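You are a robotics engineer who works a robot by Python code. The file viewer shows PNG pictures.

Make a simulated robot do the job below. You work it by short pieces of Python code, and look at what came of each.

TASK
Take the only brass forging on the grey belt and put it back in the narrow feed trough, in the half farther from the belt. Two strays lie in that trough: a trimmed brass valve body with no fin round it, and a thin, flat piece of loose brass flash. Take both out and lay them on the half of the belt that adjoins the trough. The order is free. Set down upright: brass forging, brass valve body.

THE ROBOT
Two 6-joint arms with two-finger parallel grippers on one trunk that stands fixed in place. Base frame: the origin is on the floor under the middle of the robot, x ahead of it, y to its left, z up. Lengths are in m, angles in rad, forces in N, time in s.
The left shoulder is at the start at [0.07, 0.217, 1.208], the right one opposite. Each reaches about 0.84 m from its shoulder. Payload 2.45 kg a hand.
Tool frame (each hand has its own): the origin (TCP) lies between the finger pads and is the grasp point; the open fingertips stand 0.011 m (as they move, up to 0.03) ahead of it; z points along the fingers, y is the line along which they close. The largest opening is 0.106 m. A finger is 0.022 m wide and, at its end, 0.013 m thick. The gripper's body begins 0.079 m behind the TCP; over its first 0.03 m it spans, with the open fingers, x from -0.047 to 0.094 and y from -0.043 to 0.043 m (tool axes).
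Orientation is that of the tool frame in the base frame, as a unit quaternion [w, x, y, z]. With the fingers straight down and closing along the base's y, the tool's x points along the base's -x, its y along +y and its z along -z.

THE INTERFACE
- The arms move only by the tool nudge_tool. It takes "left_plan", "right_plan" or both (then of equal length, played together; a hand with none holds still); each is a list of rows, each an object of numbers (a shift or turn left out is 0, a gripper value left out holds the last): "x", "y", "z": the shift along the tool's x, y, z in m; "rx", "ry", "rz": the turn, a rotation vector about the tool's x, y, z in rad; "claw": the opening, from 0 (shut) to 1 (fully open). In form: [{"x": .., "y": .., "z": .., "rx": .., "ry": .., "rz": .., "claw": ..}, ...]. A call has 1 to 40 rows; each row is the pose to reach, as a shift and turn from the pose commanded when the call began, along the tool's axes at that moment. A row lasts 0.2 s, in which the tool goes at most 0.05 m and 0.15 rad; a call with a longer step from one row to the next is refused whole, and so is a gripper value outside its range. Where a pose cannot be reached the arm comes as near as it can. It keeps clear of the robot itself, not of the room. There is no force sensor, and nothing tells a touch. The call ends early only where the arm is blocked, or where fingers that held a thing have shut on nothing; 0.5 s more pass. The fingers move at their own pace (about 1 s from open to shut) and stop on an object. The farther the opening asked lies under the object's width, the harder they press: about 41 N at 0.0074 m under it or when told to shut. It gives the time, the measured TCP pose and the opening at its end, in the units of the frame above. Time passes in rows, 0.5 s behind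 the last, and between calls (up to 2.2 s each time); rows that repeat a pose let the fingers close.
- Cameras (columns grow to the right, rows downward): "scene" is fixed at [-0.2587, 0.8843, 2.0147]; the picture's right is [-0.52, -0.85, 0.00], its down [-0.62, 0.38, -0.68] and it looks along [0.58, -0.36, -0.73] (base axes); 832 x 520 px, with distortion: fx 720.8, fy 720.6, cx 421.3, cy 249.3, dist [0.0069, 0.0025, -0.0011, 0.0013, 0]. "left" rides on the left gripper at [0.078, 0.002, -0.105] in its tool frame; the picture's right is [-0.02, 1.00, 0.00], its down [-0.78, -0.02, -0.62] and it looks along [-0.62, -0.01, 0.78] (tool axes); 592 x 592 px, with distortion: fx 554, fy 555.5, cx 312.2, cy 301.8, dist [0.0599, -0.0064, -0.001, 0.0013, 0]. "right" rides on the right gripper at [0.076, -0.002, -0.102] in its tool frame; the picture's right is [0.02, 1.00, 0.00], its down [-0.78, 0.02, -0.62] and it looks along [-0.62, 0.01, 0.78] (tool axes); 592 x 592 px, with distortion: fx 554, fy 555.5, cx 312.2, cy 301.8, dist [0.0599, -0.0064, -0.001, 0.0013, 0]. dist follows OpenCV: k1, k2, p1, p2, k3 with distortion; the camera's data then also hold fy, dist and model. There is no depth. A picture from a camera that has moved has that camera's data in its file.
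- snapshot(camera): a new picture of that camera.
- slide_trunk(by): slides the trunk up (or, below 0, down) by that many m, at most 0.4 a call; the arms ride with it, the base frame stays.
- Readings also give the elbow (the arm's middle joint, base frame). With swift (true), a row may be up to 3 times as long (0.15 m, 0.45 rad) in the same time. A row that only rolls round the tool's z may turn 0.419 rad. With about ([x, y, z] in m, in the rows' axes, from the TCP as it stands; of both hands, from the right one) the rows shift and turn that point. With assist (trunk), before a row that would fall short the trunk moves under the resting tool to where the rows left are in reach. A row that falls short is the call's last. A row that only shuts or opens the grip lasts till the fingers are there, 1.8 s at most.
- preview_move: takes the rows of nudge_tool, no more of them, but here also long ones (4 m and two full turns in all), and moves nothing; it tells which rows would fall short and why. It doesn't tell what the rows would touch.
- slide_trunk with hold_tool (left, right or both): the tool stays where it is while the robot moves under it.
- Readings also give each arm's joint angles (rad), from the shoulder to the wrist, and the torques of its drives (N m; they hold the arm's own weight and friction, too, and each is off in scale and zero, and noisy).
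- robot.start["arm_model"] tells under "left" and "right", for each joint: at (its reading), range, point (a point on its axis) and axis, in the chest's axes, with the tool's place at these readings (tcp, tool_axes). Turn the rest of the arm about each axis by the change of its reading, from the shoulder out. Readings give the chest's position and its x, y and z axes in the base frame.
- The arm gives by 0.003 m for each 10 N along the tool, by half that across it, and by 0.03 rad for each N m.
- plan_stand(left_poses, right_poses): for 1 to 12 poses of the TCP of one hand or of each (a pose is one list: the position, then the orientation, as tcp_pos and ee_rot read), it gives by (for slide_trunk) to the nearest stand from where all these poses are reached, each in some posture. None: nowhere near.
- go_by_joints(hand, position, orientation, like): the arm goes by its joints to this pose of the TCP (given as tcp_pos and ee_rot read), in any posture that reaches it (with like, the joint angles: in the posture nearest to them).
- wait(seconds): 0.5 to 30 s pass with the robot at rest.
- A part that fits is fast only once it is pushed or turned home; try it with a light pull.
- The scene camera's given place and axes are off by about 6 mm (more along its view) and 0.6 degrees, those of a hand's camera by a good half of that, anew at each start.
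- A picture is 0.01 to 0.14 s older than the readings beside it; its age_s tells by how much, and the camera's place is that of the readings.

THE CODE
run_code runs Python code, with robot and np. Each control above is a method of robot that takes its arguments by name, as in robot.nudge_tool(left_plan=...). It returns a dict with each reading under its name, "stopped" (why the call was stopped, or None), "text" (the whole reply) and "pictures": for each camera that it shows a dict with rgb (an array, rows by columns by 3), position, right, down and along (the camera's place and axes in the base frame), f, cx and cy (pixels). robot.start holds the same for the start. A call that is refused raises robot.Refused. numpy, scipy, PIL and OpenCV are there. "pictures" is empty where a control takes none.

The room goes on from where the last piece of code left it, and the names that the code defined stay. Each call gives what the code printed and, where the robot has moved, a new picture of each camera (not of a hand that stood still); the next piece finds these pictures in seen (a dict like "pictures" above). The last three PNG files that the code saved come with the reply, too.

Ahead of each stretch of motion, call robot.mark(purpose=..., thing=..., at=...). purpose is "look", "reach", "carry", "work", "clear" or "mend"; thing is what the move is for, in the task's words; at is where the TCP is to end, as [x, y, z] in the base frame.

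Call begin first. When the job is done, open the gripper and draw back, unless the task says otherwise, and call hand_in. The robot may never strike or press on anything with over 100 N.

Request:
begin()

```text
The code runs in /workdir/runs/start0.
time: 0.0
left_tcp_pos: [0.3619, 0.4091, 1.2151]
left_ee_rot: [-0.001, 0.001, 1.0, 0.0]
left_grip_width: 0.1059
left_joint angles: [0.326, 2.14, 0.0, 1.885, 2.201, -1.717, 0.264]
left_joint torques: [6.31, 10.42, -0.27, -3.75, 0.06, -0.05, -0.04]
left_elbow: [0.0494, 0.468, 1.3679]
right_tcp_pos: [0.6061, 0.0069, 1.2229]
right_ee_rot: [-0.001, 0.001, 1.0, -0.001]
right_grip_width: 0.1062
right_joint angles: [1.939, -0.365, 0.0, 0.079, 0.141, -1.99, 0.401]
right_joint torques: [18.99, 1.79, -0.72, 7.45, -0.16, 0.1, -0.05]
right_elbow: [0.3177, -0.1112, 1.3336]
trunk travel left (down, up): [-0.681, 0.259]
chest position: [0.0033, 0.0026, 1.2081]
chest axes: [[1.0, 0.0, -0.0028], [0.0, 1.0, -0.0018], [0.0028, 0.0018, 1.0]]
at 0 s; pictures: scene, right, left
```

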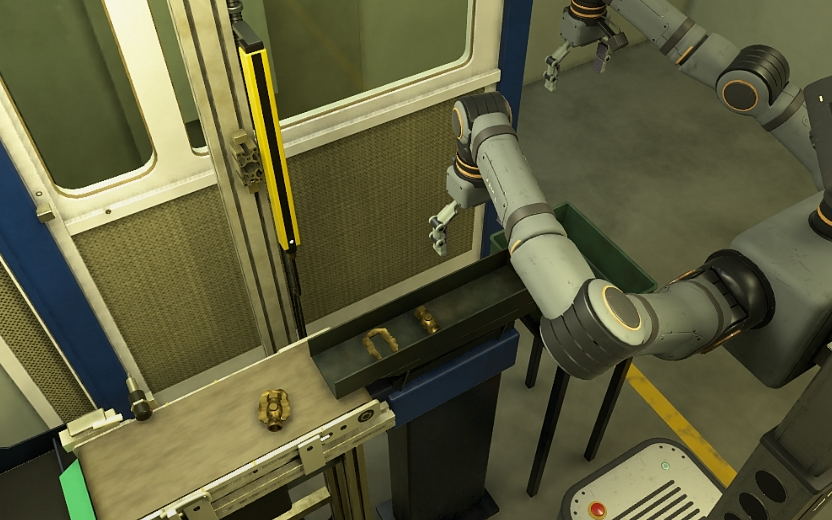

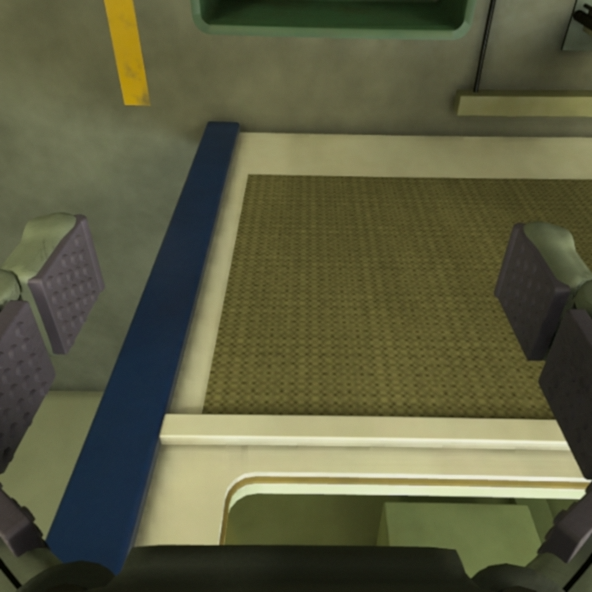

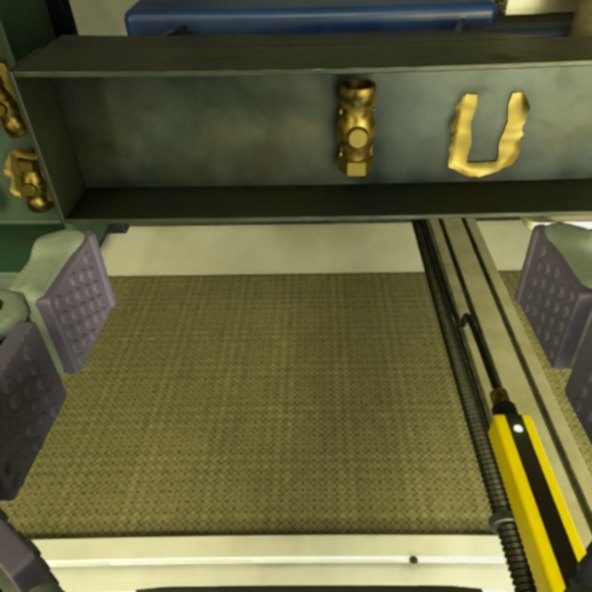

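```python
import numpy as np, cv2
from PIL import Image
S=robot.start
print(S.keys())
for k,v in S.items():
    if k not in('pictures',): print(k, v)
for c,p in S['pictures'].items():
    print(c,{k:(v if k!='rgb' else v.shape) for k,v in p.items()})
def crop(p,box,s,name):
    im=Image.fromarray(p['rgb'] if isinstance(p,dict) else p).crop(box)
    im=im.resize((int(im.width*s),int(im.height*s)),Image.BICUBIC); im.save(name)
P0=S['pictures']
crop(P0['scene'],(230,270,470,450),5,'a.png')
crop(P0['left'],(310,40,560,230),5,'b.png')
```

```text
dict_keys(['stopped', 'text', 'time', 'left_tcp_pos', 'left_ee_rot', 'left_grip_width', 'left_joint angles', 'left_joint torques', 'left_elbow', 'right_tcp_pos', 'right_ee_rot', 'right_grip_width', 'right_joint angles', 'right_joint torques', 'right_elbow', 'trunk travel left (down, up)', 'chest position', 'chest axes', 'pictures', 'arm_model'])
stopped None
text time: 0.0
left_tcp_pos: [0.3619, 0.4091, 1.2151]
left_ee_rot: [-0.001, 0.001, 1.0, 0.0]
left_grip_width: 0.1059
left_joint angles: [0.326, 2.14, 0.0, 1.885, 2.201, -1.717, 0.264]
left_joint torques: [6.31, 10.42, -0.27, -3.75, 0.06, -0.05, -0.04]
left_elbow: [0.0494, 0.468, 1.3679]
right_tcp_pos: [0.6061, 0.0069, 1.2229]
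right_ee_rot: [-0.001, 0.001, 1.0, -0.001]
right_grip_width: 0.1062
right_joint angles: [1.939, -0.365, 0.0, 0.079, 0.141, -1.99, 0.401]
right_joint torques: [18.99, 1.79, -0.72, 7.45, -0.16, 0.1, -0.05]
right_elbow: [0.3177, -0.1112, 1.3336]
trunk travel left (down, up): [-0.681, 0.259]
chest position: [0.0033, 0.0026, 1.2081]
chest axes: [[1.0, 0.0, -0.0028], [0.0, 1.0, -0.0018], [0.0028, 0.0018, 1.0]]
time 0.0
left_tcp_pos [0.3619, 0.4091, 1.2151]
left_ee_rot [-0.001, 0.001, 1.0, 0.0]
left_grip_width 0.1059
left_joint angles [0.326, 2.14, 0.0, 1.885, 2.201, -1.717, 0.264]
left_joint torques [6.31, 10.42, -0.27, -3.75, 0.06, -0.05, -0.04]
left_elbow [0.0494, 0.468, 1.3679]
right_tcp_pos [0.6061, 0.0069, 1.2229]
right_ee_rot [-0.001, 0.001, 1.0, -0.001]
right_grip_width 0.1062
right_joint angles [1.939, -0.365, 0.0, 0.079, 0.141, -1.99, 0.401]
right_joint torques [18.99, 1.79, -0.72, 7.45, -0.16, 0.1, -0.05]
right_elbow [0.3177, -0.1112, 1.3336]
trunk travel left (down, up) [-0.681, 0.259]
chest position [0.0033, 0.0026, 1.2081]
chest axes [[1.0, 0.0, -0.0028], [0.0, 1.0, -0.0018], [0.0028, 0.0018, 1.0]]
arm_model {'left': {'at': [0.32568, 2.1396, 0.0, 1.88443, 2.20016, -1.71705, 0.26372], 'range': [[-1.15192, 2.96706], [-0.40143, 2.56563], [0.0, 0.0], [0.03491, 2.51327], [-2.86234, 2.86234], [-2.00713, 0.95993], [-3.00197, 3.00197]], 'point': [[0.0666, 0.1455, 0.0009], [0.0666, 0.2145, 0.001], [0.0511, 0.2897, 0.0467], [0.0429, 0.465, 0.1627], [0.145, 0.4618, 0.1954], [0.3542, 0.4048, 0.2281], [0.3544, 0.405, 0.1731]], 'axis': [[0.0, -1.0, -0.0018], [0.9465, -0.0006, 0.3226], [0.0, 0.0, 0.0], [0.2718, 0.54, -0.7966], [-0.954, 0.2602, -0.1492], [-0.2624, -0.9649, -0.0048], [-0.0046, -0.0037, 1.0]], 'slides': [False, False, False, False, False, False, False], 'tcp': [0.3552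, 0.4056, 0.0111], 'tool_axes': [[-1.0, 0.0018, -0.0046], [0.0017, 1.0, 0.0037], [0.0046, 0.0037, -1.0]]}, 'right': {'at': [1.93836, -0.3653, 0.0, 0.07819, 0.14102, -1.9888, 0.40073], 'range': [[-1.15192, 2.96706], [-0.40143, 2.56563], [0.0, 0.0], [0.03491, 2.51327], [-2.86234, 2.86234], [-2.00713, 0.95993], [-3.00197, 3.00197]], 'point': [[0.0666, -0.1498, 0.0004], [0.0666, -0.2188, 0.0002], [0.1443, -0.187, 0.0305], [0.315, -0.1127, 0.1286], [0.4143, -0.0752, 0.1442], [0.5985, 0.0027, 0.2342], [0.5987, 0.0028, 0.1792]], 'axis': [[0.0, -1.0, -0.0018], [0.3619, 0.0017, -0.9322], [0.0, 0.0, 0.0], [0.333, -0.9343, 0.1276], [0.8398, 0.3554, 0.4104], [0.39, -0.9208, -0.0006], [0.0042, 0.0025, -1.0]], 'slides': [False, False, False, False, False, False, False], 'tcp': [0.5994, 0.0032, 0.0172], 'tool_axes': [[-1.0, 0.0001, -0.0042], [0.0001, 1.0, 0.0025], [0.0042, 0.0025, -1.0]]}}
scene {'position': array([-0.2587,  0.8843,  2.0147]), 'right': array([-0.5231, -0.8523,  0.    ]), 'down': array([-0.6225,  0.3821, -0.683 ]), 'along': array([ 0.5821, -0.3572, -0.7304]), 'f': 720.8, 'cx': 421.3, 'cy': 249.3, 'fy': 720.6, 'dist': array([ 0.0069,  0.0025, -0.0011,  0.0013,  0.    ]), 'model': 'radial', 'age_s': 0.093, 'rgb': (520, 832, 3)}
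right {'position': array([0.5302, 0.0062, 1.3257]), 'right': array([-2.220e-02,  9.998e-01,  3.000e-04]), 'down': array([0.7827, 0.0171, 0.6221]), 'along': array([ 0.6219,  0.0141, -0.7829]), 'f': 554.0, 'cx': 312.2, 'cy': 301.8, 'fy': 555.5, 'dist': array([ 0.0599, -0.0064, -0.001 ,  0.0013,  0.    ]), 'model': 'radial', 'age_s': 0.029, 'rgb': (592, 592, 3)}
left {'position': array([0.2821, 0.4109, 1.32  ]), 'right': array([ 2.370e-02,  9.997e-01, -1.000e-04]), 'down': array([ 0.7837, -0.0184,  0.621 ]), 'along': array([ 0.6208, -0.0148, -0.7839]), 'f': 554.0, 'cx': 312.2, 'cy': 301.8, 'fy': 555.5, 'dist': array([ 0.0599, -0.0064, -0.001 ,  0.0013,  0.    ]), 'model': 'radial', 'age_s': 0.025, 'rgb': (592, 592, 3)}
at 0 s; pictures: a.png, b.png
```

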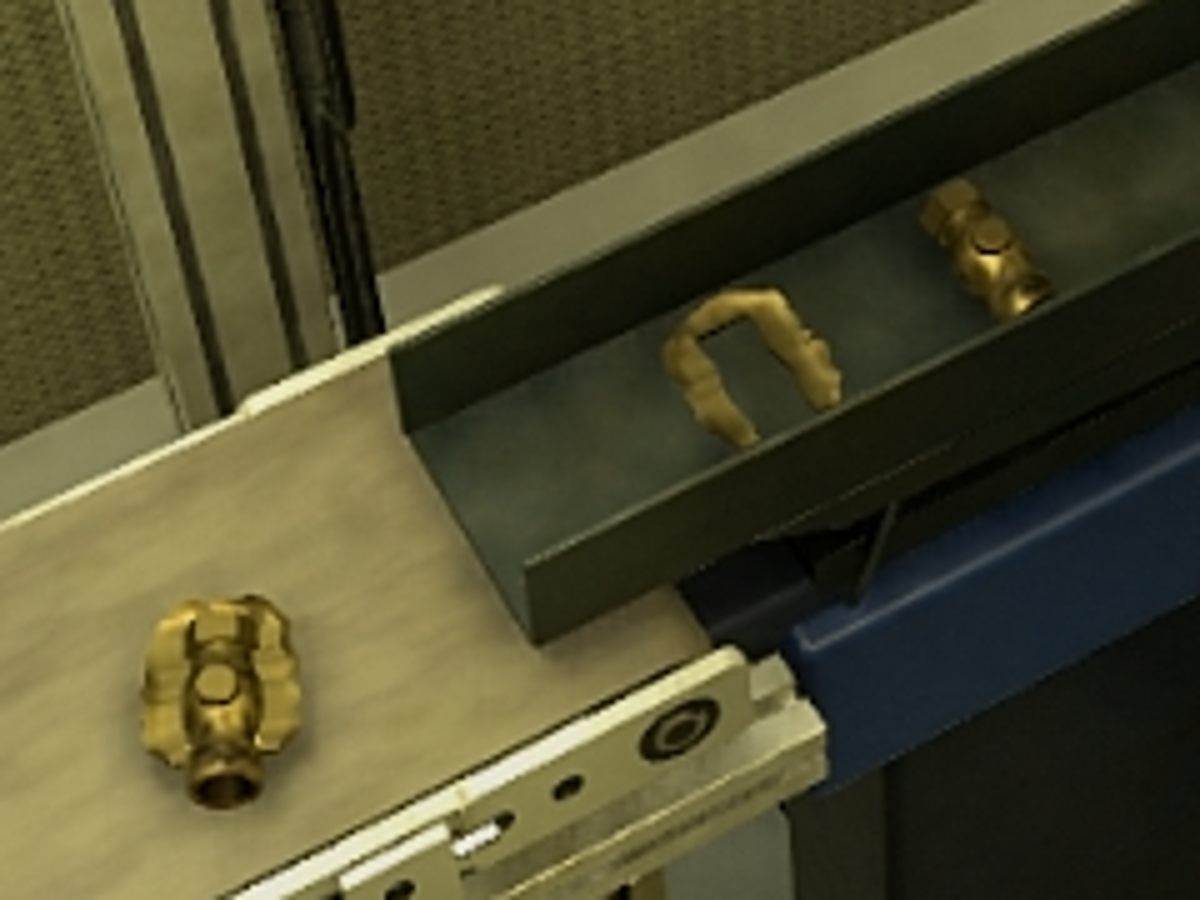

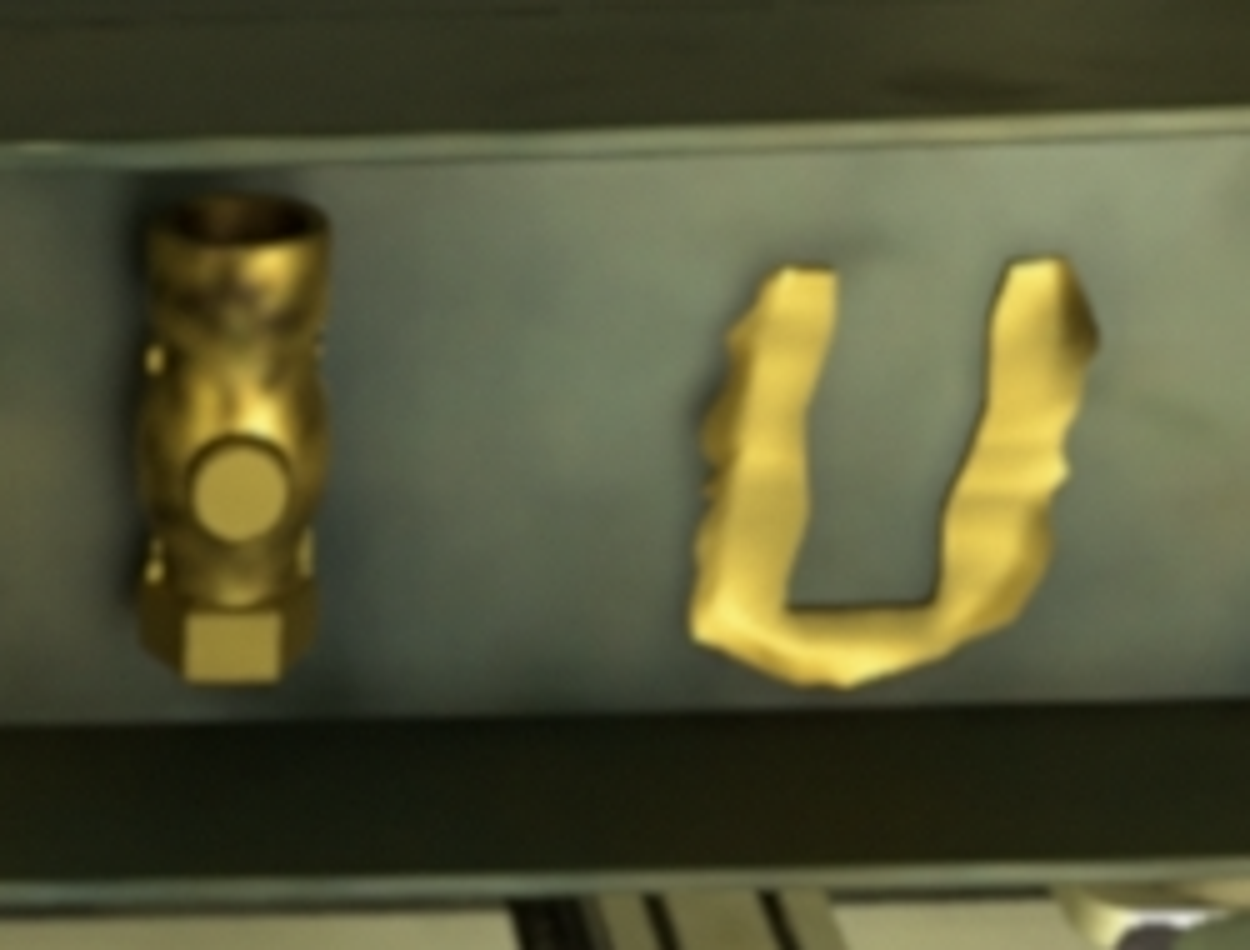

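```python
def ray(p,uv):
    K=np.array([[p['f'],0,p['cx']],[0,p['fy'],p['cy']],[0,0,1]])
    n=cv2.undistortPoints(np.array([[uv]],float),K,np.array(p['dist'],float))[0,0]
    d=n[0]*np.array(p['right'])+n[1]*np.array(p['down'])+np.array(p['along'])
    return np.array(p['position'],float),d/np.linalg.norm(d)
def proj(p,X):
    X=np.atleast_2d(X)-p['position']
    c=np.stack([X@p['right'],X@p['down'],X@p['along']],1)
    K=np.array([[p['f'],0,p['cx']],[0,p['fy'],p['cy']],[0,0,1]])
    return cv2.projectPoints(c,np.zeros(3),np.zeros(3),K,np.array(p['dist'],float))[0][:,0]
def tri(*obs):
    A=np.zeros((3,3));b=np.zeros(3);R=[]
    for p,uv in obs:
        o,d=ray(p,uv);M=np.eye(3)-np.outer(d,d);A+=M;b+=M@o;R.append((o,M))
    X=np.linalg.solve(A,b)
    return X.round(4),[round(float(np.linalg.norm(M@(X-o))),4) for o,M in R]
def onz(p,uv,z):
    o,d=ray(p,uv);return (o+d*(z-o[2])/d[2]).round(4)
def C(box,s,u,v): return (box[0]+(u+.5)/s-.5,box[1]+(v+.5)/s-.5)
sa=lambda u,v:(P0['scene'],C((230,270),5,u,v))
lb=lambda u,v:(P0['left'],C((310,40),5,u,v))
print('boss',tri(sa(991,233),lb(239,493)))
print('hex top',tri(sa(957,194),lb(232,647)))
print('flash tip R(-y)',tri(sa(826,408),lb(808,268)))
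print('flash inner corner -y',tri(sa(748,316),lb(787,608)))
print('flash inner corner +y',tri(sa(697,341),lb(935,603)))
print('flash outer corner -y',tri(sa(778,291),lb(695,638)))
crop(P0['scene'],(0,300,420,520),3,'a.png')
crop(P0['scene'],(400,180,700,400),4,'b.png')
crop(P0['left'],(0,0,592,300),2.5,'c.png')
```

```text
boss (array([0.4375, 0.44  , 0.9459]), [0.0031, 0.0031])
hex top (array([0.4623, 0.4398, 0.9421]), [0.0032, 0.0032])
flash tip R(-y) (array([0.42  , 0.5222, 0.9155]), [0.0033, 0.0033])
flash inner corner -y (array([0.4709, 0.5268, 0.9161]), [0.0034, 0.0034])
flash inner corner +y (array([0.4705, 0.549 , 0.9166]), [0.0033, 0.0033])
flash outer corner -y (array([0.4736, 0.5125, 0.9191]), [0.003, 0.003])
at 0 s; pictures: a.png, b.png, c.png
```

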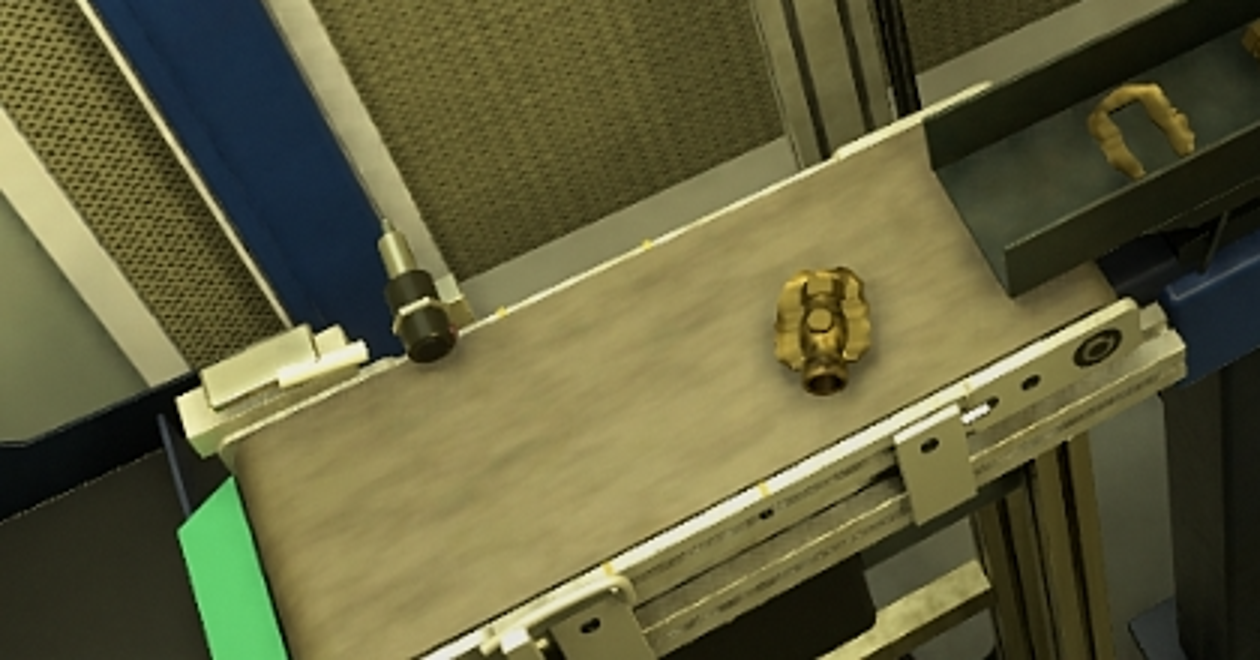

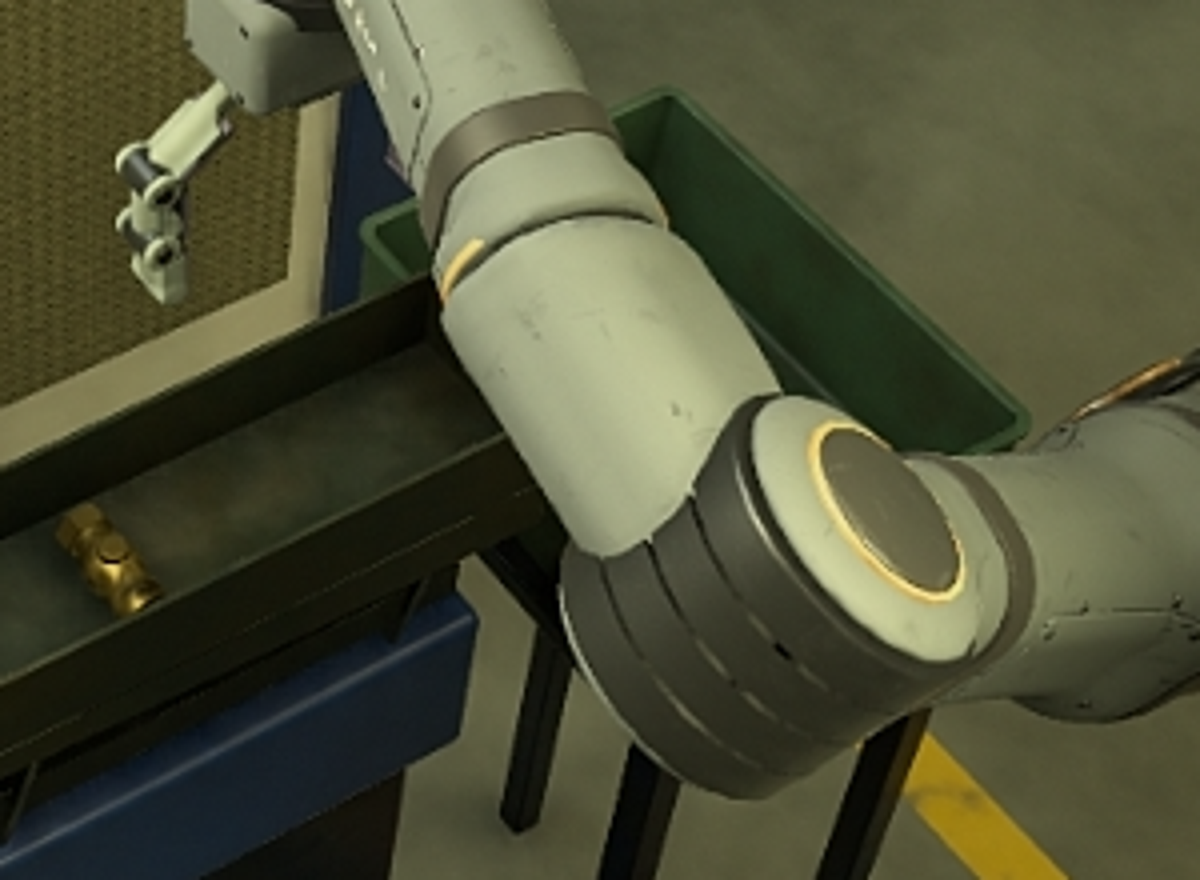

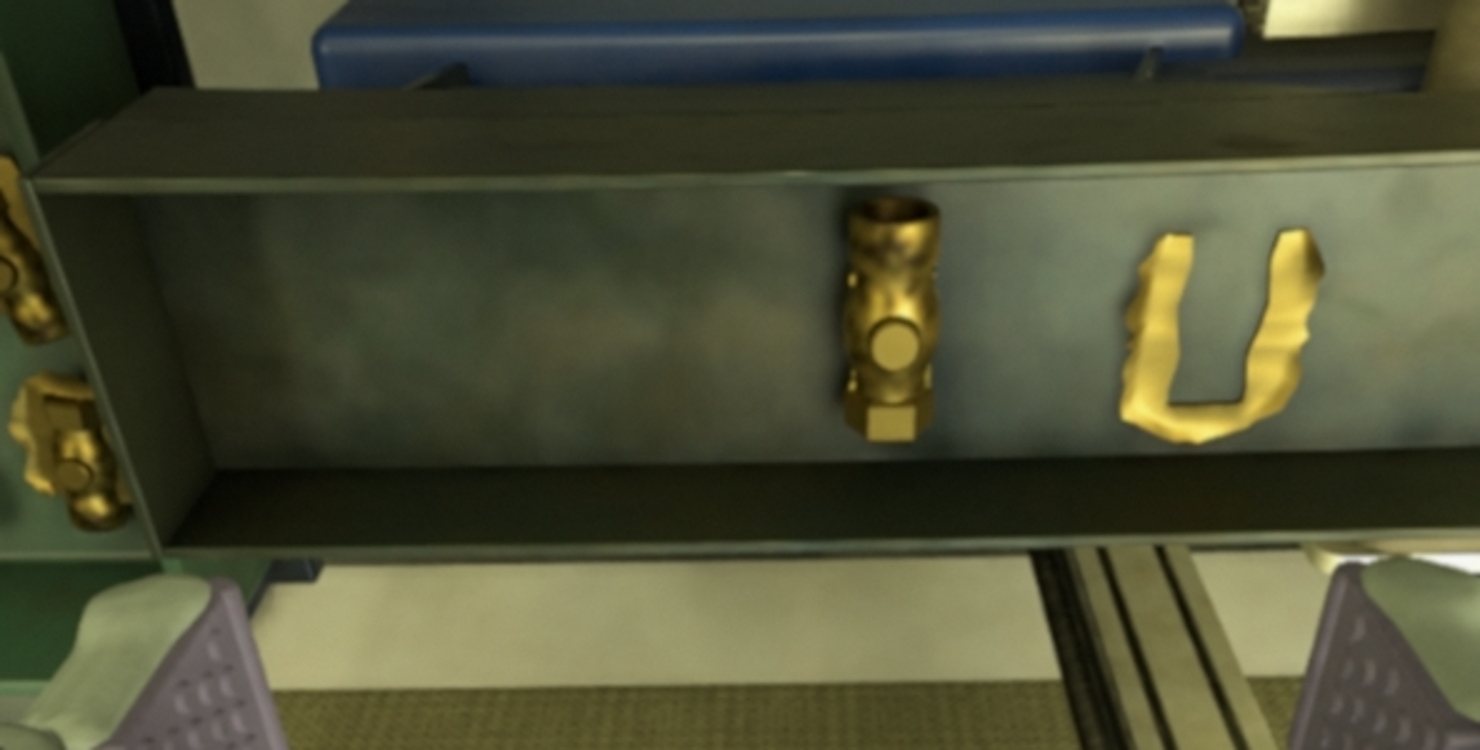

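```python
sc=P0['scene'];L0=P0['left']
lc=lambda u,v:(L0,C((0,0),2.5,u,v))
sb=lambda u,v:(sc,C((400,180),4,u,v))
s3=lambda u,v:(sc,C((0,300),3,u,v))
print('far floor corner',tri(lc(216,470),sb(425,340)))
for z in (0.912,0.917):
  print('z',z)
  print(' floor far edge',onz(*lc(216,470),z),onz(*lc(1470,448),z), onz(*sa(410,434),z),onz(*sa(1195,70),z))
  print(' near floor corner scene',onz(*sa(537,645),z))
# wall top: search height for agreement
for z in (0.95,0.96,0.965,0.97,0.98):
    print(z,'far top L',onz(*lc(165,552),z),onz(*lc(1470,535),z),'S',onz(*sa(390,350),z),onz(*sa(1140,5),z))
    print(z,'near top L',onz(*lc(30,183),z),onz(*lc(1470,157),z),'S',onz(*sa(527,565),z),onz(*sa(1195,240),z))
for z in (0.89,0.90,0.91):
    print(z,'belt corners',[onz(*s3(*q),z) for q in [(232,452),(920,125),(1115,300),(420,658),(285,655)]])
    print('forging boss',onz(*sa(215,685),z+0.032),'hex',onz(*sa(217,625),z+0.024),'bore',onz(*sa(226,790),z+0.012))
```

```text
far floor corner (array([0.4654, 0.2432, 0.9515]), [0.0003, 0.0003])
z 0.912
 floor far edge [0.4849 0.2249 0.912 ] [0.4874 0.6228 0.912 ] [0.4957 0.6583 0.912 ] [0.4902 0.3135 0.912 ]
 near floor corner scene [0.3916 0.659  0.912 ]
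z 0.917
 floor far edge [0.4824 0.2272 0.917 ] [0.4849 0.6202 0.917 ] [0.4923 0.6593 0.917 ] [0.4868 0.3161 0.917 ]
 near floor corner scene [0.3887 0.66   0.917 ]
0.95 far top L [0.4927 0.2194 0.95  ] [0.4965 0.6111 0.95  ] S [0.5066 0.6563 0.95  ] [0.5035 0.3328 0.95  ]
0.95 near top L [0.3872 0.2186 0.95  ] [0.3896 0.5799 0.95  ] S [0.3993 0.6552 0.95  ] [0.3958 0.3796 0.95  ]
0.96 far top L [0.487  0.2246 0.96  ] [0.4907 0.6057 0.96  ] S [0.4995 0.6585 0.96  ] [0.4964 0.3379 0.96  ]
0.96 near top L [0.3843 0.2238 0.96  ] [0.3867 0.5753 0.96  ] S [0.3931 0.6574 0.96  ] [0.3896 0.3844 0.96  ]
0.965 far top L [0.4841 0.2272 0.965 ] [0.4878 0.603  0.965 ] S [0.4959 0.6595 0.965 ] [0.4928 0.3405 0.965 ]
0.965 near top L [0.3829 0.2264 0.965 ] [0.3852 0.5731 0.965 ] S [0.3901 0.6585 0.965 ] [0.3866 0.3868 0.965 ]
0.97 far top L [0.4813 0.2298 0.97  ] [0.4849 0.6003 0.97  ] S [0.4923 0.6606 0.97  ] [0.4892 0.3431 0.97  ]
0.97 near top L [0.3815 0.2289 0.97  ] [0.3838 0.5708 0.97  ] S [0.387  0.6595 0.97  ] [0.3835 0.3891 0.97  ]
0.98 far top L [0.4756 0.2349 0.98  ] [0.4791 0.5949 0.98  ] S [0.4851 0.6627 0.98  ] [0.4821 0.3483 0.98  ]
0.98 near top L [0.3786 0.2341 0.98  ] [0.3809 0.5662 0.98  ] S [0.3808 0.6617 0.98  ] [0.3773 0.3939 0.98  ]
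0.89 belt corners [array([0.5451, 1.0757, 0.89  ]), array([0.5474, 0.6473, 0.89  ]), array([0.3706, 0.6031, 0.89  ]), array([0.3726, 1.0201, 0.89  ]), array([0.4115, 1.0803, 0.89  ])]
forging boss [0.4297 0.7629 0.922 ] hex [0.4566 0.7517 0.914 ] bore [0.4023 0.774  0.902 ]
0.9 belt corners [array([0.5379, 1.074 , 0.9   ]), array([0.5402, 0.6494, 0.9   ]), array([0.365 , 0.6056, 0.9   ]), array([0.367 , 1.0189, 0.9   ]), array([0.4055, 1.0785, 0.9   ])]
forging boss [0.4234 0.764  0.932 ] hex [0.4501 0.7529 0.924 ] bore [0.3964 0.775  0.912 ]
0.91 belt corners [array([0.5308, 1.0723, 0.91  ]), array([0.533 , 0.6515, 0.91  ]), array([0.3594, 0.6081, 0.91  ]), array([0.3614, 1.0177, 0.91  ]), array([0.3995, 1.0768, 0.91  ])]
forging boss [0.4171 0.7651 0.942 ] hex [0.4436 0.7541 0.934 ] bore [0.3904 0.776  0.922 ]
at 0 s; pictures: none, as the robot has not moved
```

```python
from scipy.spatial.transform import Rotation as Ro, Slerp
from scipy.optimize import least_squares
print('LED',tri((sc,(292,242)),(L0,(517,428))))
R0=np.diag([-1.,1,-1])
def ori(yaw,tilt,roll=0):
    return Ro.from_euler('z',yaw,degrees=True).as_matrix()@Ro.from_euler('y',-tilt,degrees=True).as_matrix()@Ro.from_euler('x',roll,degrees=True).as_matrix()@R0
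def quat(R):
    q=Ro.from_matrix(R).as_quat();return [float(q[3]),float(q[0]),float(q[1]),float(q[2])]
def rot(q): return Ro.from_quat([q[1],q[2],q[3],q[0]]).as_matrix()
AM=S['arm_model']['left']
def fk(q,chest=np.array(S['chest position']),axes=np.array(S['chest axes']).T):
    T=np.eye(4);pts=[]
    for i in range(7):
        a=np.array(AM['axis'][i]);p=np.array(AM['point'][i])
        pts.append(chest+axes@(T[:3,:3]@p+T[:3,3]))
        if np.linalg.norm(a)<.5: continue
        R=Ro.from_rotvec(a/np.linalg.norm(a)*(q[i]-AM['at'][i])).as_matrix()
        M=np.eye(4);M[:3,:3]=R;M[:3,3]=p-R@p;T=T@M
    return chest+axes@(T[:3,:3]@AM['tcp']+T[:3,3]),axes@T[:3,:3]@np.array(AM['tool_axes']).T,np.array(pts)
idx=[0,1,3,4,5,6];rg=np.array(AM['range'])
def ik(p,R,q0):
    def f(x):
        q=np.zeros(7);q[idx]=x;a,b,_=fk(q);return np.r_[a-p,0.2*Ro.from_matrix(b@R.T).as_rotvec()]
    r=least_squares(f,np.clip(np.array(q0)[idx],rg[idx,0]+1e-4,rg[idx,1]-1e-4),bounds=(rg[idx,0],rg[idx,1]))
    q=np.zeros(7);q[idx]=r.x;return q,np.linalg.norm(r.fun)
q=S['left_joint angles'];print(fk(q)[:2])
for name,p,y,t in [('mid',[.38,.58,1.13],34,9),('pre',[.413,.738,1.02],68,17),('forg',[.422,.76,.925],68,17),('up',[.42,.75,1.03],68,17),('mid',[.43,.55,1.04],34,17),('above',[.435,.33,1.03],0,17),('tr',[.432,.33,.94],0,17),('valve',[.432,.44,.945],0,17),('vb',[.42,.79,.93],55,17),('vb2',[.49,.73,.93],45,17),('flash',[.45,.535,.94],0,0),('fb',[.415,.712,.925],0,0),('fb up',[.415,.712,1.03],0,0)]:
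    q,e=ik(np.array(p),ori(y,t),q);print(name,q.round(2),round(e,4),'elbow',fk(q)[2][3].round(3), robot.plan_stand(left_poses=[list(p)+quat(ori(y,t))])['text'])
```

```text
LED (array([0.7051, 0.5905, 0.9868]), [0.0041, 0.0041])
(array([0.35839288, 0.40795822, 1.21753471]), array([[-1.00001283,  0.00188107,  0.00164347],
       [ 0.00196167,  1.00000685,  0.0016171 ],
       [-0.00164694,  0.00161236, -1.00002031]]))
mid [ 0.43  1.57  0.    1.5   1.47 -1.95  0.49] 0.0256 elbow [0.097 0.515 1.221] by: -0.1
pre [ 0.41  1.34  0.    1.08  0.99 -1.6   0.67] 0.0 elbow [0.124 0.507 1.157] by: 0.0
forg [ 0.5   1.14  0.    0.85  0.78 -1.43  0.54] 0.0 elbow [0.156 0.487 1.113] by: 0.0
up [ 0.64  1.22  0.    0.97  0.76 -1.67  0.55] 0.0 elbow [0.154 0.497 1.145] by: 0.0
mid [ 0.13  1.57  0.    1.66  1.41 -1.58  0.68] 0.0294 elbow [0.099 0.515 1.212] by: -0.2
above [ 0.23  1.22  0.    2.24  1.26 -1.73  0.63] 0.0 elbow [0.122 0.497 1.117] by: 0.0
tr [-0.05  1.19  0.    2.24  1.06 -1.52  0.61] 0.0 elbow [0.094 0.493 1.096] by: 0.0
valve [-0.16  1.57  0.    1.93  1.41 -1.25  0.39] 0.0279 elbow [0.099 0.515 1.204] by: 0.2
vb [ 0.77  1.09  0.    0.56  0.66 -1.37  0.11] 0.0 elbow [0.186 0.481 1.131] by: None
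vb2 [ 0.8   0.97  0.    0.68  0.6  -1.42  0.08] 0.0 elbow [0.211 0.463 1.113] by: None
flash [ 0.3   1.1   0.    1.48  1.08 -1.83 -0.08] 0.0 elbow [0.138 0.482 1.088] by: 0.0
fb [ 0.78  1.04  0.    0.64  0.67 -1.7  -0.77] 0.0 elbow [0.196 0.474 1.122] by: None
fb up [ 1.04  1.06  0.    0.68  0.49 -1.92 -0.81] 0.0 elbow [0.21  0.477 1.16 ] by: None
at 0 s; pictures: scene
```

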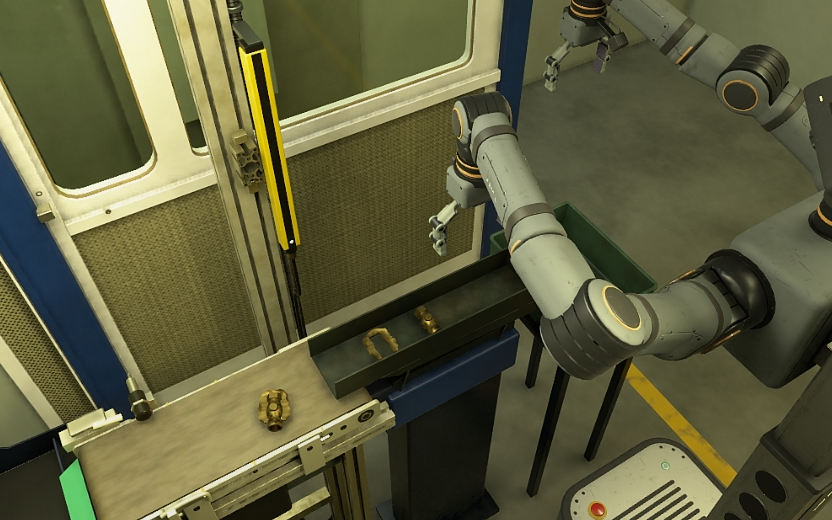

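```python
def ik(p,R,q0,h=0.,up=True):
    lo=rg[idx,0].copy();hi=rg[idx,1].copy()
    if up: lo[1]=1.571
    else: hi[1]=1.57
    ch=np.array(S['chest position'])+[0,0,h]
    def f(x):
        q=np.zeros(7);q[idx]=x;a,b,_=fk(q,ch);return np.r_[a-p,0.2*Ro.from_matrix(b@R.T).as_rotvec()]
    x0=np.array(q0,float)[idx]; 
    if abs(x0[1]-1.57)<.1: x0[1]=1.9 if up else 1.2
    r=least_squares(f,np.clip(x0,lo+1e-4,hi-1e-4),bounds=(lo,hi))
    q=np.zeros(7);q[idx]=r.x;return q,np.linalg.norm(r.fun)
cmd={'p':np.array(S['left_tcp_pos']),'R':rot(S['left_ee_rot']),'claw':1.0}
def rows_of(poses):
    out=[]
    for ps in poses:
        p,R=ps[0],ps[1]
        d=cmd['R'].T@(np.array(p)-cmd['p']);r=Ro.from_matrix(cmd['R'].T@R).as_rotvec()
        row=dict(x=d[0],y=d[1],z=d[2],rx=r[0],ry=r[1],rz=r[2])
        if len(ps)>2 and ps[2] is not None: row['claw']=ps[2]
        out.append({k:float(v) for k,v in row.items()})
    return out
def chk(seq,h=0):
    q=S['left_joint angles']
    for p,y,t in seq:
        q,e=ik(np.array(p),ori(y,t),q,h);print(p,y,t,q.round(2),round(e,4))
    print(robot.preview_move(left_plan=rows_of([(p,ori(y,t)) for p,y,t in seq]))['text'])
chk([([.43,.5,1.17],15,0),([.46,.62,1.10],40,6),([.413,.738,1.02],68,17),([.422,.76,.925],68,17)])
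chk([([.43,.5,1.17],0,0),([.46,.62,1.10],0,0),([.415,.712,1.02],0,0),([.415,.712,.925],0,0),([.415,.72,.925],0,0),([.415,.73,.925],0,0),([.415,.74,.925],0,0)])
chk([([.43,.5,1.17],15,0),([.46,.62,1.10],40,6),([.42,.78,1.0],55,17),([.42,.79,.925],55,17)])
chk([([.437,.44,1.1],0,0),([.437,.44,1.0],0,0),([.437,.44,.94],0,0)])
```

```text
[0.43, 0.5, 1.17] 15 0 [-0.05  2.18  0.    1.51  2.18 -1.55  0.22] 0.0
[0.46, 0.62, 1.1] 40 6 [-0.34  2.1   0.    1.18  2.14 -1.35  0.36] 0.0
[0.413, 0.738, 1.02] 68 17 [-0.29  1.8   0.    1.08  1.71 -1.2   0.76] 0.0
[0.422, 0.76, 0.925] 68 17 [-0.96  2.01  0.    0.84  2.35 -0.84  0.54] 0.0
every row is in reach
[0.43, 0.5, 1.17] 0 0 [-0.05  2.18  0.    1.51  2.18 -1.55 -0.05] 0.0
[0.46, 0.62, 1.1] 0 0 [-0.51  2.19  0.    1.01  2.34 -1.42 -0.45] 0.0
[0.415, 0.712, 1.02] 0 0 [-0.84  2.08  0.    0.68  2.5  -1.35 -0.77] 0.0
[0.415, 0.712, 0.925] 0 0 [-1.15  2.1   0.    0.65  2.75 -1.17 -0.84] 0.0003
[0.415, 0.72, 0.925] 0 0 [-1.15  2.09  0.    0.64  2.75 -1.16 -0.85] 0.0044
[0.415, 0.73, 0.925] 0 0 [-1.15  2.08  0.    0.63  2.75 -1.15 -0.86] 0.0096
[0.415, 0.74, 0.925] 0 0 [-1.15  2.07  0.    0.62  2.74 -1.14 -0.88] 0.0149
left hand would fall short: row 5, 6, 7 (row 5: joint 1 at its end (1 is at the shoulder); short by 0.004 m and 0.0 rad; no clear posture reaches the last pose from here; it does with the tool turned by [0.192, -0.192, 0.0] rad about the base axes; with assist the robot looks for a place from which the rows are in reach)
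[0.43, 0.5, 1.17] 15 0 [-0.05  2.18  0.    1.51  2.18 -1.55  0.22] 0.0
[0.46, 0.62, 1.1] 40 6 [-0.34  2.1   0.    1.18  2.14 -1.35  0.36] 0.0
[0.42, 0.78, 1.0] 55 17 [-0.77  1.98  0.    0.74  2.33 -1.01  0.2 ] 0.0
[0.42, 0.79, 0.925] 55 17 [-1.15  2.03  0.    0.63  2.71 -0.86  0.06] 0.0036
every row is in reach
[0.437, 0.44, 1.1] 0 0 [-0.12  2.16  0.    1.75  2.14 -1.36  0.15] 0.0
[0.437, 0.44, 1.0] 0 0 [-0.29  2.04  0.    1.81  1.96 -1.18  0.23] 0.0
[0.437, 0.44, 0.94] 0 0 [-0.47  2.07  0.    1.8   1.95 -1.    0.24] 0.0
every row is in reach
at 0 s; pictures: scene
```

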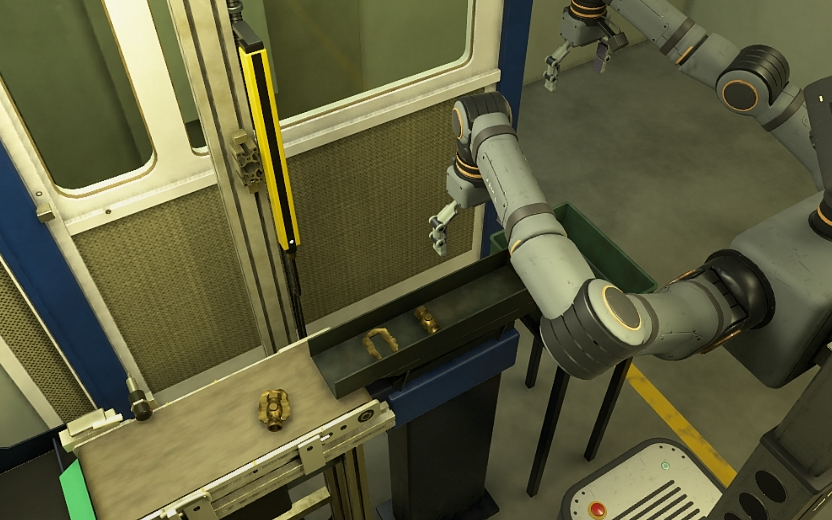

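```python
b=tri((sc,(566,203)),(P0['right'],(200,32)));print('bin corner',b, onz(sc,(657,286),b[0][2]),onz(sc,(491,236),b[0][2]))
def chk2(seq,h):
    q=S['left_joint angles']
    for p,y,t in seq:
        q,e=ik(np.array(p),ori(y,t),q,h);print(p,y,t,q.round(2),round(e,4))
seq=[([.42,.5,1.1],-25,-4),([.44,.62,1.08],-65,-10),([.413,.738,1.02],-112,-15),([.422,.76,.925],-112,-15),([.422,.76,1.02],-112,-15),([.44,.65,1.03],-85,-15),([.44,.55,1.03],-56,-15),([.44,.45,1.03],-28,-15),([.435,.33,1.02],0,-15),([.435,.33,.94],0,-15),([.437,.44,.94],0,-15),([.437,.44,1.02],0,-15),([.44,.56,1.03],-35,-15),([.42,.785,1.02],-100,-15),([.42,.785,.925],-100,-15),([.42,.785,.925],-100,-20),([.42,.785,.925],-90,-20),([.49,.72,.925],-110,-15),([.45,.535,1.02],0,0),([.45,.535,.94],0,0),([.415,.71,1.0],0,0),([.415,.71,.925],0,0)]
chk2(seq,-.1)
```

```text
bin corner (array([ 0.6509, -0.087 ,  0.8075]), [0.0005, 0.0005]) [ 0.3402 -0.0873  0.8075] [0.6545 0.1332 0.8075]
[0.42, 0.5, 1.1] -25 -4 [-0.08  2.28  0.    1.46  2.25 -1.63 -0.52] 0.0
[0.44, 0.62, 1.08] -65 -10 [-0.36  2.27  0.    1.06  2.17 -1.57 -1.52] 0.0
[0.413, 0.738, 1.02] -112 -15 [-0.31  2.    0.    0.92  1.95 -1.35 -2.52] 0.0
[0.422, 0.76, 0.925] -112 -15 [-0.67  2.    0.    0.82  2.18 -1.12 -2.6 ] 0.0
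[0.422, 0.76, 1.02] -112 -15 [-0.59  2.1   0.    0.68  2.22 -1.31 -2.68] 0.0
[0.44, 0.65, 1.03] -85 -15 [-0.31  2.14  0.    1.18  1.95 -1.42 -1.78] 0.0
[0.44, 0.55, 1.03] -56 -15 [-0.31  2.28  0.    1.41  2.08 -1.49 -1.07] 0.0
[0.44, 0.45, 1.03] -28 -15 [-0.34  2.48  0.    1.54  2.36 -1.48 -0.48] 0.0
[0.435, 0.33, 1.02] 0 -15 [-0.26  2.57  0.    1.78  2.62 -1.33  0.1 ] 0.0265
[0.435, 0.33, 0.94] 0 -15 [-0.43  2.57  0.    1.83  2.57 -1.14  0.13] 0.0189
[0.437, 0.44, 0.94] 0 -15 [-0.5   2.39  0.    1.57  2.39 -1.33  0.  ] 0.0
[0.437, 0.44, 1.02] 0 -15 [-0.38  2.45  0.    1.5   2.45 -1.51 -0.04] 0.0
[0.44, 0.56, 1.03] -35 -15 [-0.42  2.32  0.    1.26  2.19 -1.55 -0.82] 0.0
[0.42, 0.785, 1.02] -100 -15 [-1.06  2.18  0.    0.19  2.61 -1.43 -2.69] 0.003
[0.42, 0.785, 0.925] -100 -15 [-1.02  2.11  0.    0.49  2.53 -1.18 -2.59] 0.0
[0.42, 0.785, 0.925] -100 -20 [-0.78  2.04  0.    0.74  2.19 -1.06 -2.4 ] 0.0
[0.42, 0.785, 0.925] -90 -20 [-0.89  2.09  0.    0.66  2.27 -1.1  -2.25] 0.0
[0.49, 0.72, 0.925] -110 -15 [-0.95  2.22  0.    0.69  2.49 -1.1  -2.55] 0.0
[0.45, 0.535, 1.02] 0 0 [-0.22  2.15  0.    1.4   2.18 -1.44 -0.14] 0.0
[0.45, 0.535, 0.94] 0 0 [-0.3   2.04  0.    1.48  2.06 -1.31 -0.08] 0.0
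[0.415, 0.71, 1.0] 0 0 [-0.75  2.14  0.    0.57  2.47 -1.53 -0.79] 0.0
[0.415, 0.71, 0.925] 0 0 [-0.81  2.08  0.    0.7   2.47 -1.36 -0.75] 0.0
at 0 s; pictures: none, as the robot has not moved
```

```python
from scipy.interpolate import PchipInterpolator, CubicSpline
views={'L0':L0,'S0':sc}; states={'L0':S}
robot.mark(purpose='reach',thing='brass forging',at=[.422,.76,.925])
r=robot.slide_trunk(by=-0.1);print(r['text'])
views['L1']=robot.snapshot(camera='left')['pictures']['left'];states['L1']=r
cmd={'p':np.array(r['left_tcp_pos']),'R':rot(r['left_ee_rot']),'a':np.array([0.,0,0]),'claw':1.0}
def path(wps,v=0.045,w=0.135,nmin=2):
    # wps: (pos,(yaw,tilt,roll),claw); smooth curve, eased ends
    W=[np.r_[cmd['p'],cmd['a'],cmd['claw']]]
    for p,a,c in wps: W.append(np.r_[p,(list(a)+[0])[:3],W[-1][6] if c is None else c])
    W=np.array(W,float)
    def cost(A,B): return max(np.linalg.norm(A[:3]-B[:3])/v,np.linalg.norm(Ro.from_matrix(ori(*A[3:6]).T@ori(*B[3:6])).as_rotvec())/w,1e-6)
    t=np.r_[0,np.cumsum([cost(W[i],W[i+1]) for i in range(len(W)-1)])]
    f=PchipInterpolator(t,W);tt=np.linspace(0,t[-1],300);D=f(tt)
    s=np.r_[0,np.cumsum([cost(D[i],D[i+1]) for i in range(299)])]
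    n=nmin
    while True:
        k=np.arange(n);st=np.minimum(1,np.minimum((k+1)*.4,(n-k)*.33))
        if st.sum()>=s[-1]:break
        n+=1
    u=np.cumsum(st)/st.sum()*s[-1]
    return f(np.interp(u,s,tt))
def torows(Q): return rows_of([(q[:3],ori(*q[3:6]),float(np.clip(q[6],0,1))) for q in Q])
def prev(Q,h=-.1,show=False):
    if show:
        q=S['left_joint angles']
        for x in Q:
            q,e=ik(x[:3],ori(*x[3:6]),q,h);print(x.round(3),q.round(2),round(e,4))
    t=robot.preview_move(left_plan=torows(Q))['text'];print(len(Q),t);return 'every row is in reach' in t
def go(Q,name=None):
    r=robot.nudge_tool(left_plan=torows(Q));q=Q[-1]
    cmd.update(p=q[:3].copy(),R=ori(*q[3:6]),a=q[3:6].copy(),claw=q[6])
    print('stopped',r['stopped'],'t',r['time'],'tcp',r['left_tcp_pos'],'err',(np.array(r['left_tcp_pos'])-cmd['p']).round(4),'rot err',Ro.from_matrix(rot(r['left_ee_rot'])@cmd['R'].T).as_rotvec().round(4),'grip',r['left_grip_width'],'\n q',r['left_joint angles'],'tq',r['left_joint torques'],'chest',r['chest position'])
    if name:
        views[name]=r['pictures']['left'] if 'left' in r['pictures'] else robot.snapshot(camera='left')['pictures']['left'];states[name]=r
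    return r
np.set_printoptions(suppress=True,linewidth=160)
G=np.array([.422,.762,.925]);zt=ori(68,15)[:,2]
Q=path([([.425,.57,1.105],(34,7),None),(G-.15*zt,(68,15),None)])
prev(Q,show=True)
```

```text
time: 1.9
left_tcp_pos: [0.3624, 0.4096, 1.1157]
left_ee_rot: [-0.001, 0.001, 1.0, 0.0]
left_grip_width: 0.1059
left_joint angles: [0.325, 2.142, 0.0, 1.883, 2.203, -1.717, 0.262]
left_joint torques: [5.9, 10.81, -0.15, -3.93, 0.06, 0.05, -0.11]
left_elbow: [0.0475, 0.4692, 1.2712]
right_tcp_pos: [0.605, 0.0071, 1.1221]
right_ee_rot: [-0.001, 0.001, 1.0, -0.001]
right_grip_width: 0.1062
right_joint angles: [1.929, -0.365, 0.0, 0.098, 0.138, -1.998, 0.401]
right_joint torques: [18.6, 1.28, -0.8, 7.61, -0.23, 0.0, -0.01]
right_elbow: [0.3175, -0.112, 1.2316]
trunk travel left (down, up): [-0.581, 0.359]
chest position: [0.0034, 0.0017, 1.1076]
chest axes: [[1.0, 0.0, -0.0026], [0.0, 1.0, -0.0016], [0.0026, 0.0016, 1.0]]
[0.371 0.424 1.116 2.98  0.574 0.    1.   ] [ 0.28  2.14  0.    1.82  2.19 -1.7   0.26] 0.0
[0.388 0.452 1.115 8.935 1.745 0.    1.   ] [ 0.22  2.14  0.    1.72  2.15 -1.68  0.29] 0.0
[ 0.405  0.487  1.113 16.371  3.25   0.     1.   ] [ 0.15  2.14  0.    1.6   2.12 -1.65  0.31] 0.0
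[ 0.418  0.522  1.11  23.797  4.8    0.     1.   ] [ 0.08  2.14  0.    1.49  2.1  -1.62  0.35] 0.0
[ 0.424  0.557  1.106 31.215  6.391  0.     1.   ] [ 0.04  2.12  0.    1.39  2.07 -1.6   0.39] 0.0
[ 0.425  0.591  1.102 38.623  8.026  0.     1.   ] [ 0.01  2.1   0.    1.3   2.02 -1.58  0.44] 0.0
[ 0.424  0.626  1.096 46.021  9.709  0.     1.   ] [-0.04  2.08  0.    1.21  1.98 -1.56  0.49] 0.0
[ 0.422  0.66   1.089 53.407 11.44   0.     1.   ] [-0.09  2.07  0.    1.12  1.96 -1.52  0.53] 0.0
[ 0.417  0.693  1.08  60.709 13.198  0.     1.   ] [-0.16  2.06  0.    1.02  1.95 -1.49  0.58] 0.0
[ 0.411  0.715  1.073 65.571 14.395  0.     1.   ] [-0.21  2.06  0.    0.96  1.94 -1.46  0.61] 0.0
[ 0.407  0.726  1.07  68.    15.     0.     1.   ] [-0.23  2.05  0.    0.92  1.94 -1.45  0.62] 0.0
11 every row is in reach
at 2 s; pictures: scene, right, left
```

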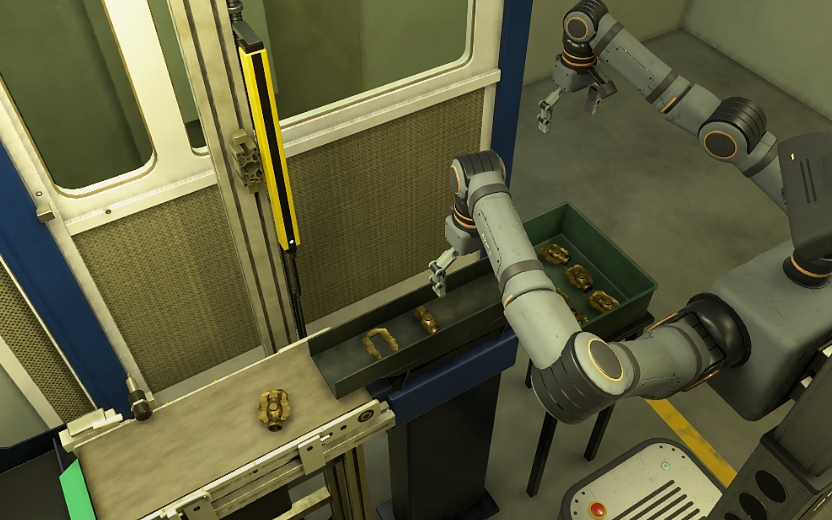

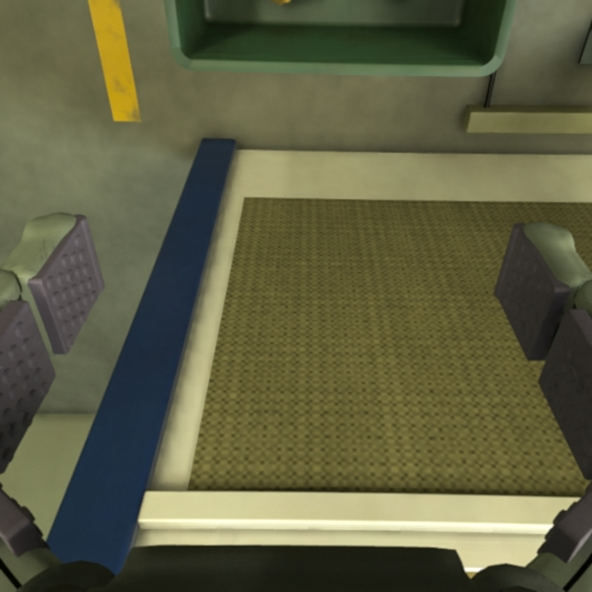

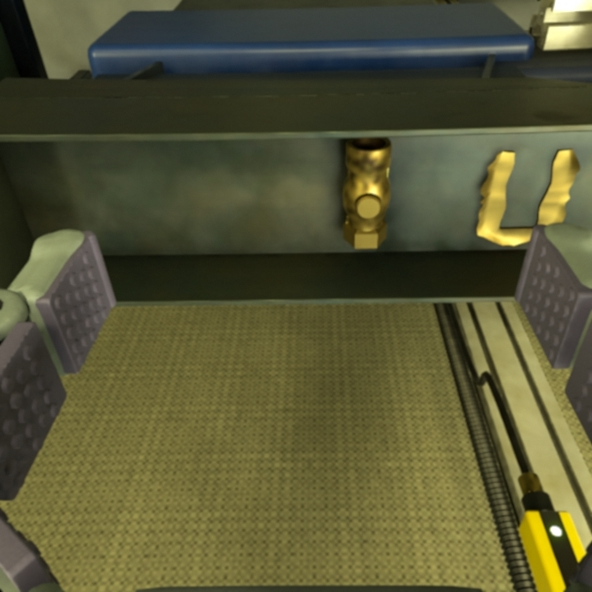

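```python
views['S1']=seen['scene']
r=go(Q,'L2');print(r['pictures'].keys())
```

```text
stopped None t 5.3 tcp [0.4063, 0.7242, 1.0707] err [-0.0012 -0.0018  0.0008] rot err [ 0.0016 -0.0052 -0.0041] grip 0.1059 
 q [-0.154, 2.023, 0.0, 0.972, 1.878, -1.471, 0.648] tq [9.16, 16.91, 0.11, -2.67, -0.28, 0.17, -0.03] chest [0.0028, 0.0028, 1.1064]
dict_keys([])
at 5 s; pictures: scene, left
```

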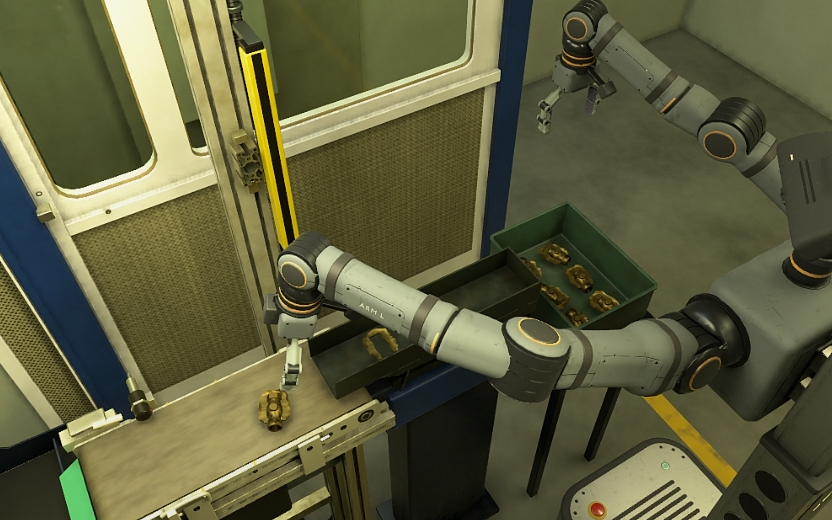

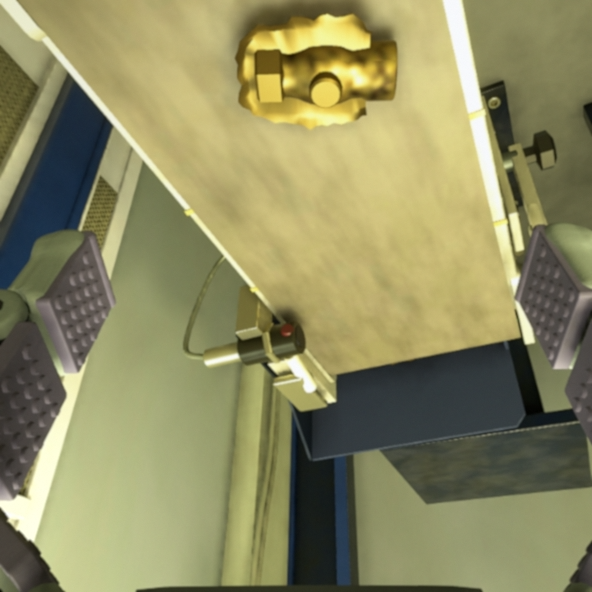

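```python
views['S2']=seen['scene']
crop(views['L2'],(220,0,420,150),6,'a.png')
crop(views['L1'],(330,120,592,270),5,'b.png')
im=views['L2']['rgb']
crop(np.hstack([im[210:390,0:130],im[210:390,492:592]]),(0,0,230,180),6,'c.png')
```

```text
at 5 s; pictures: a.png, b.png, c.png
```

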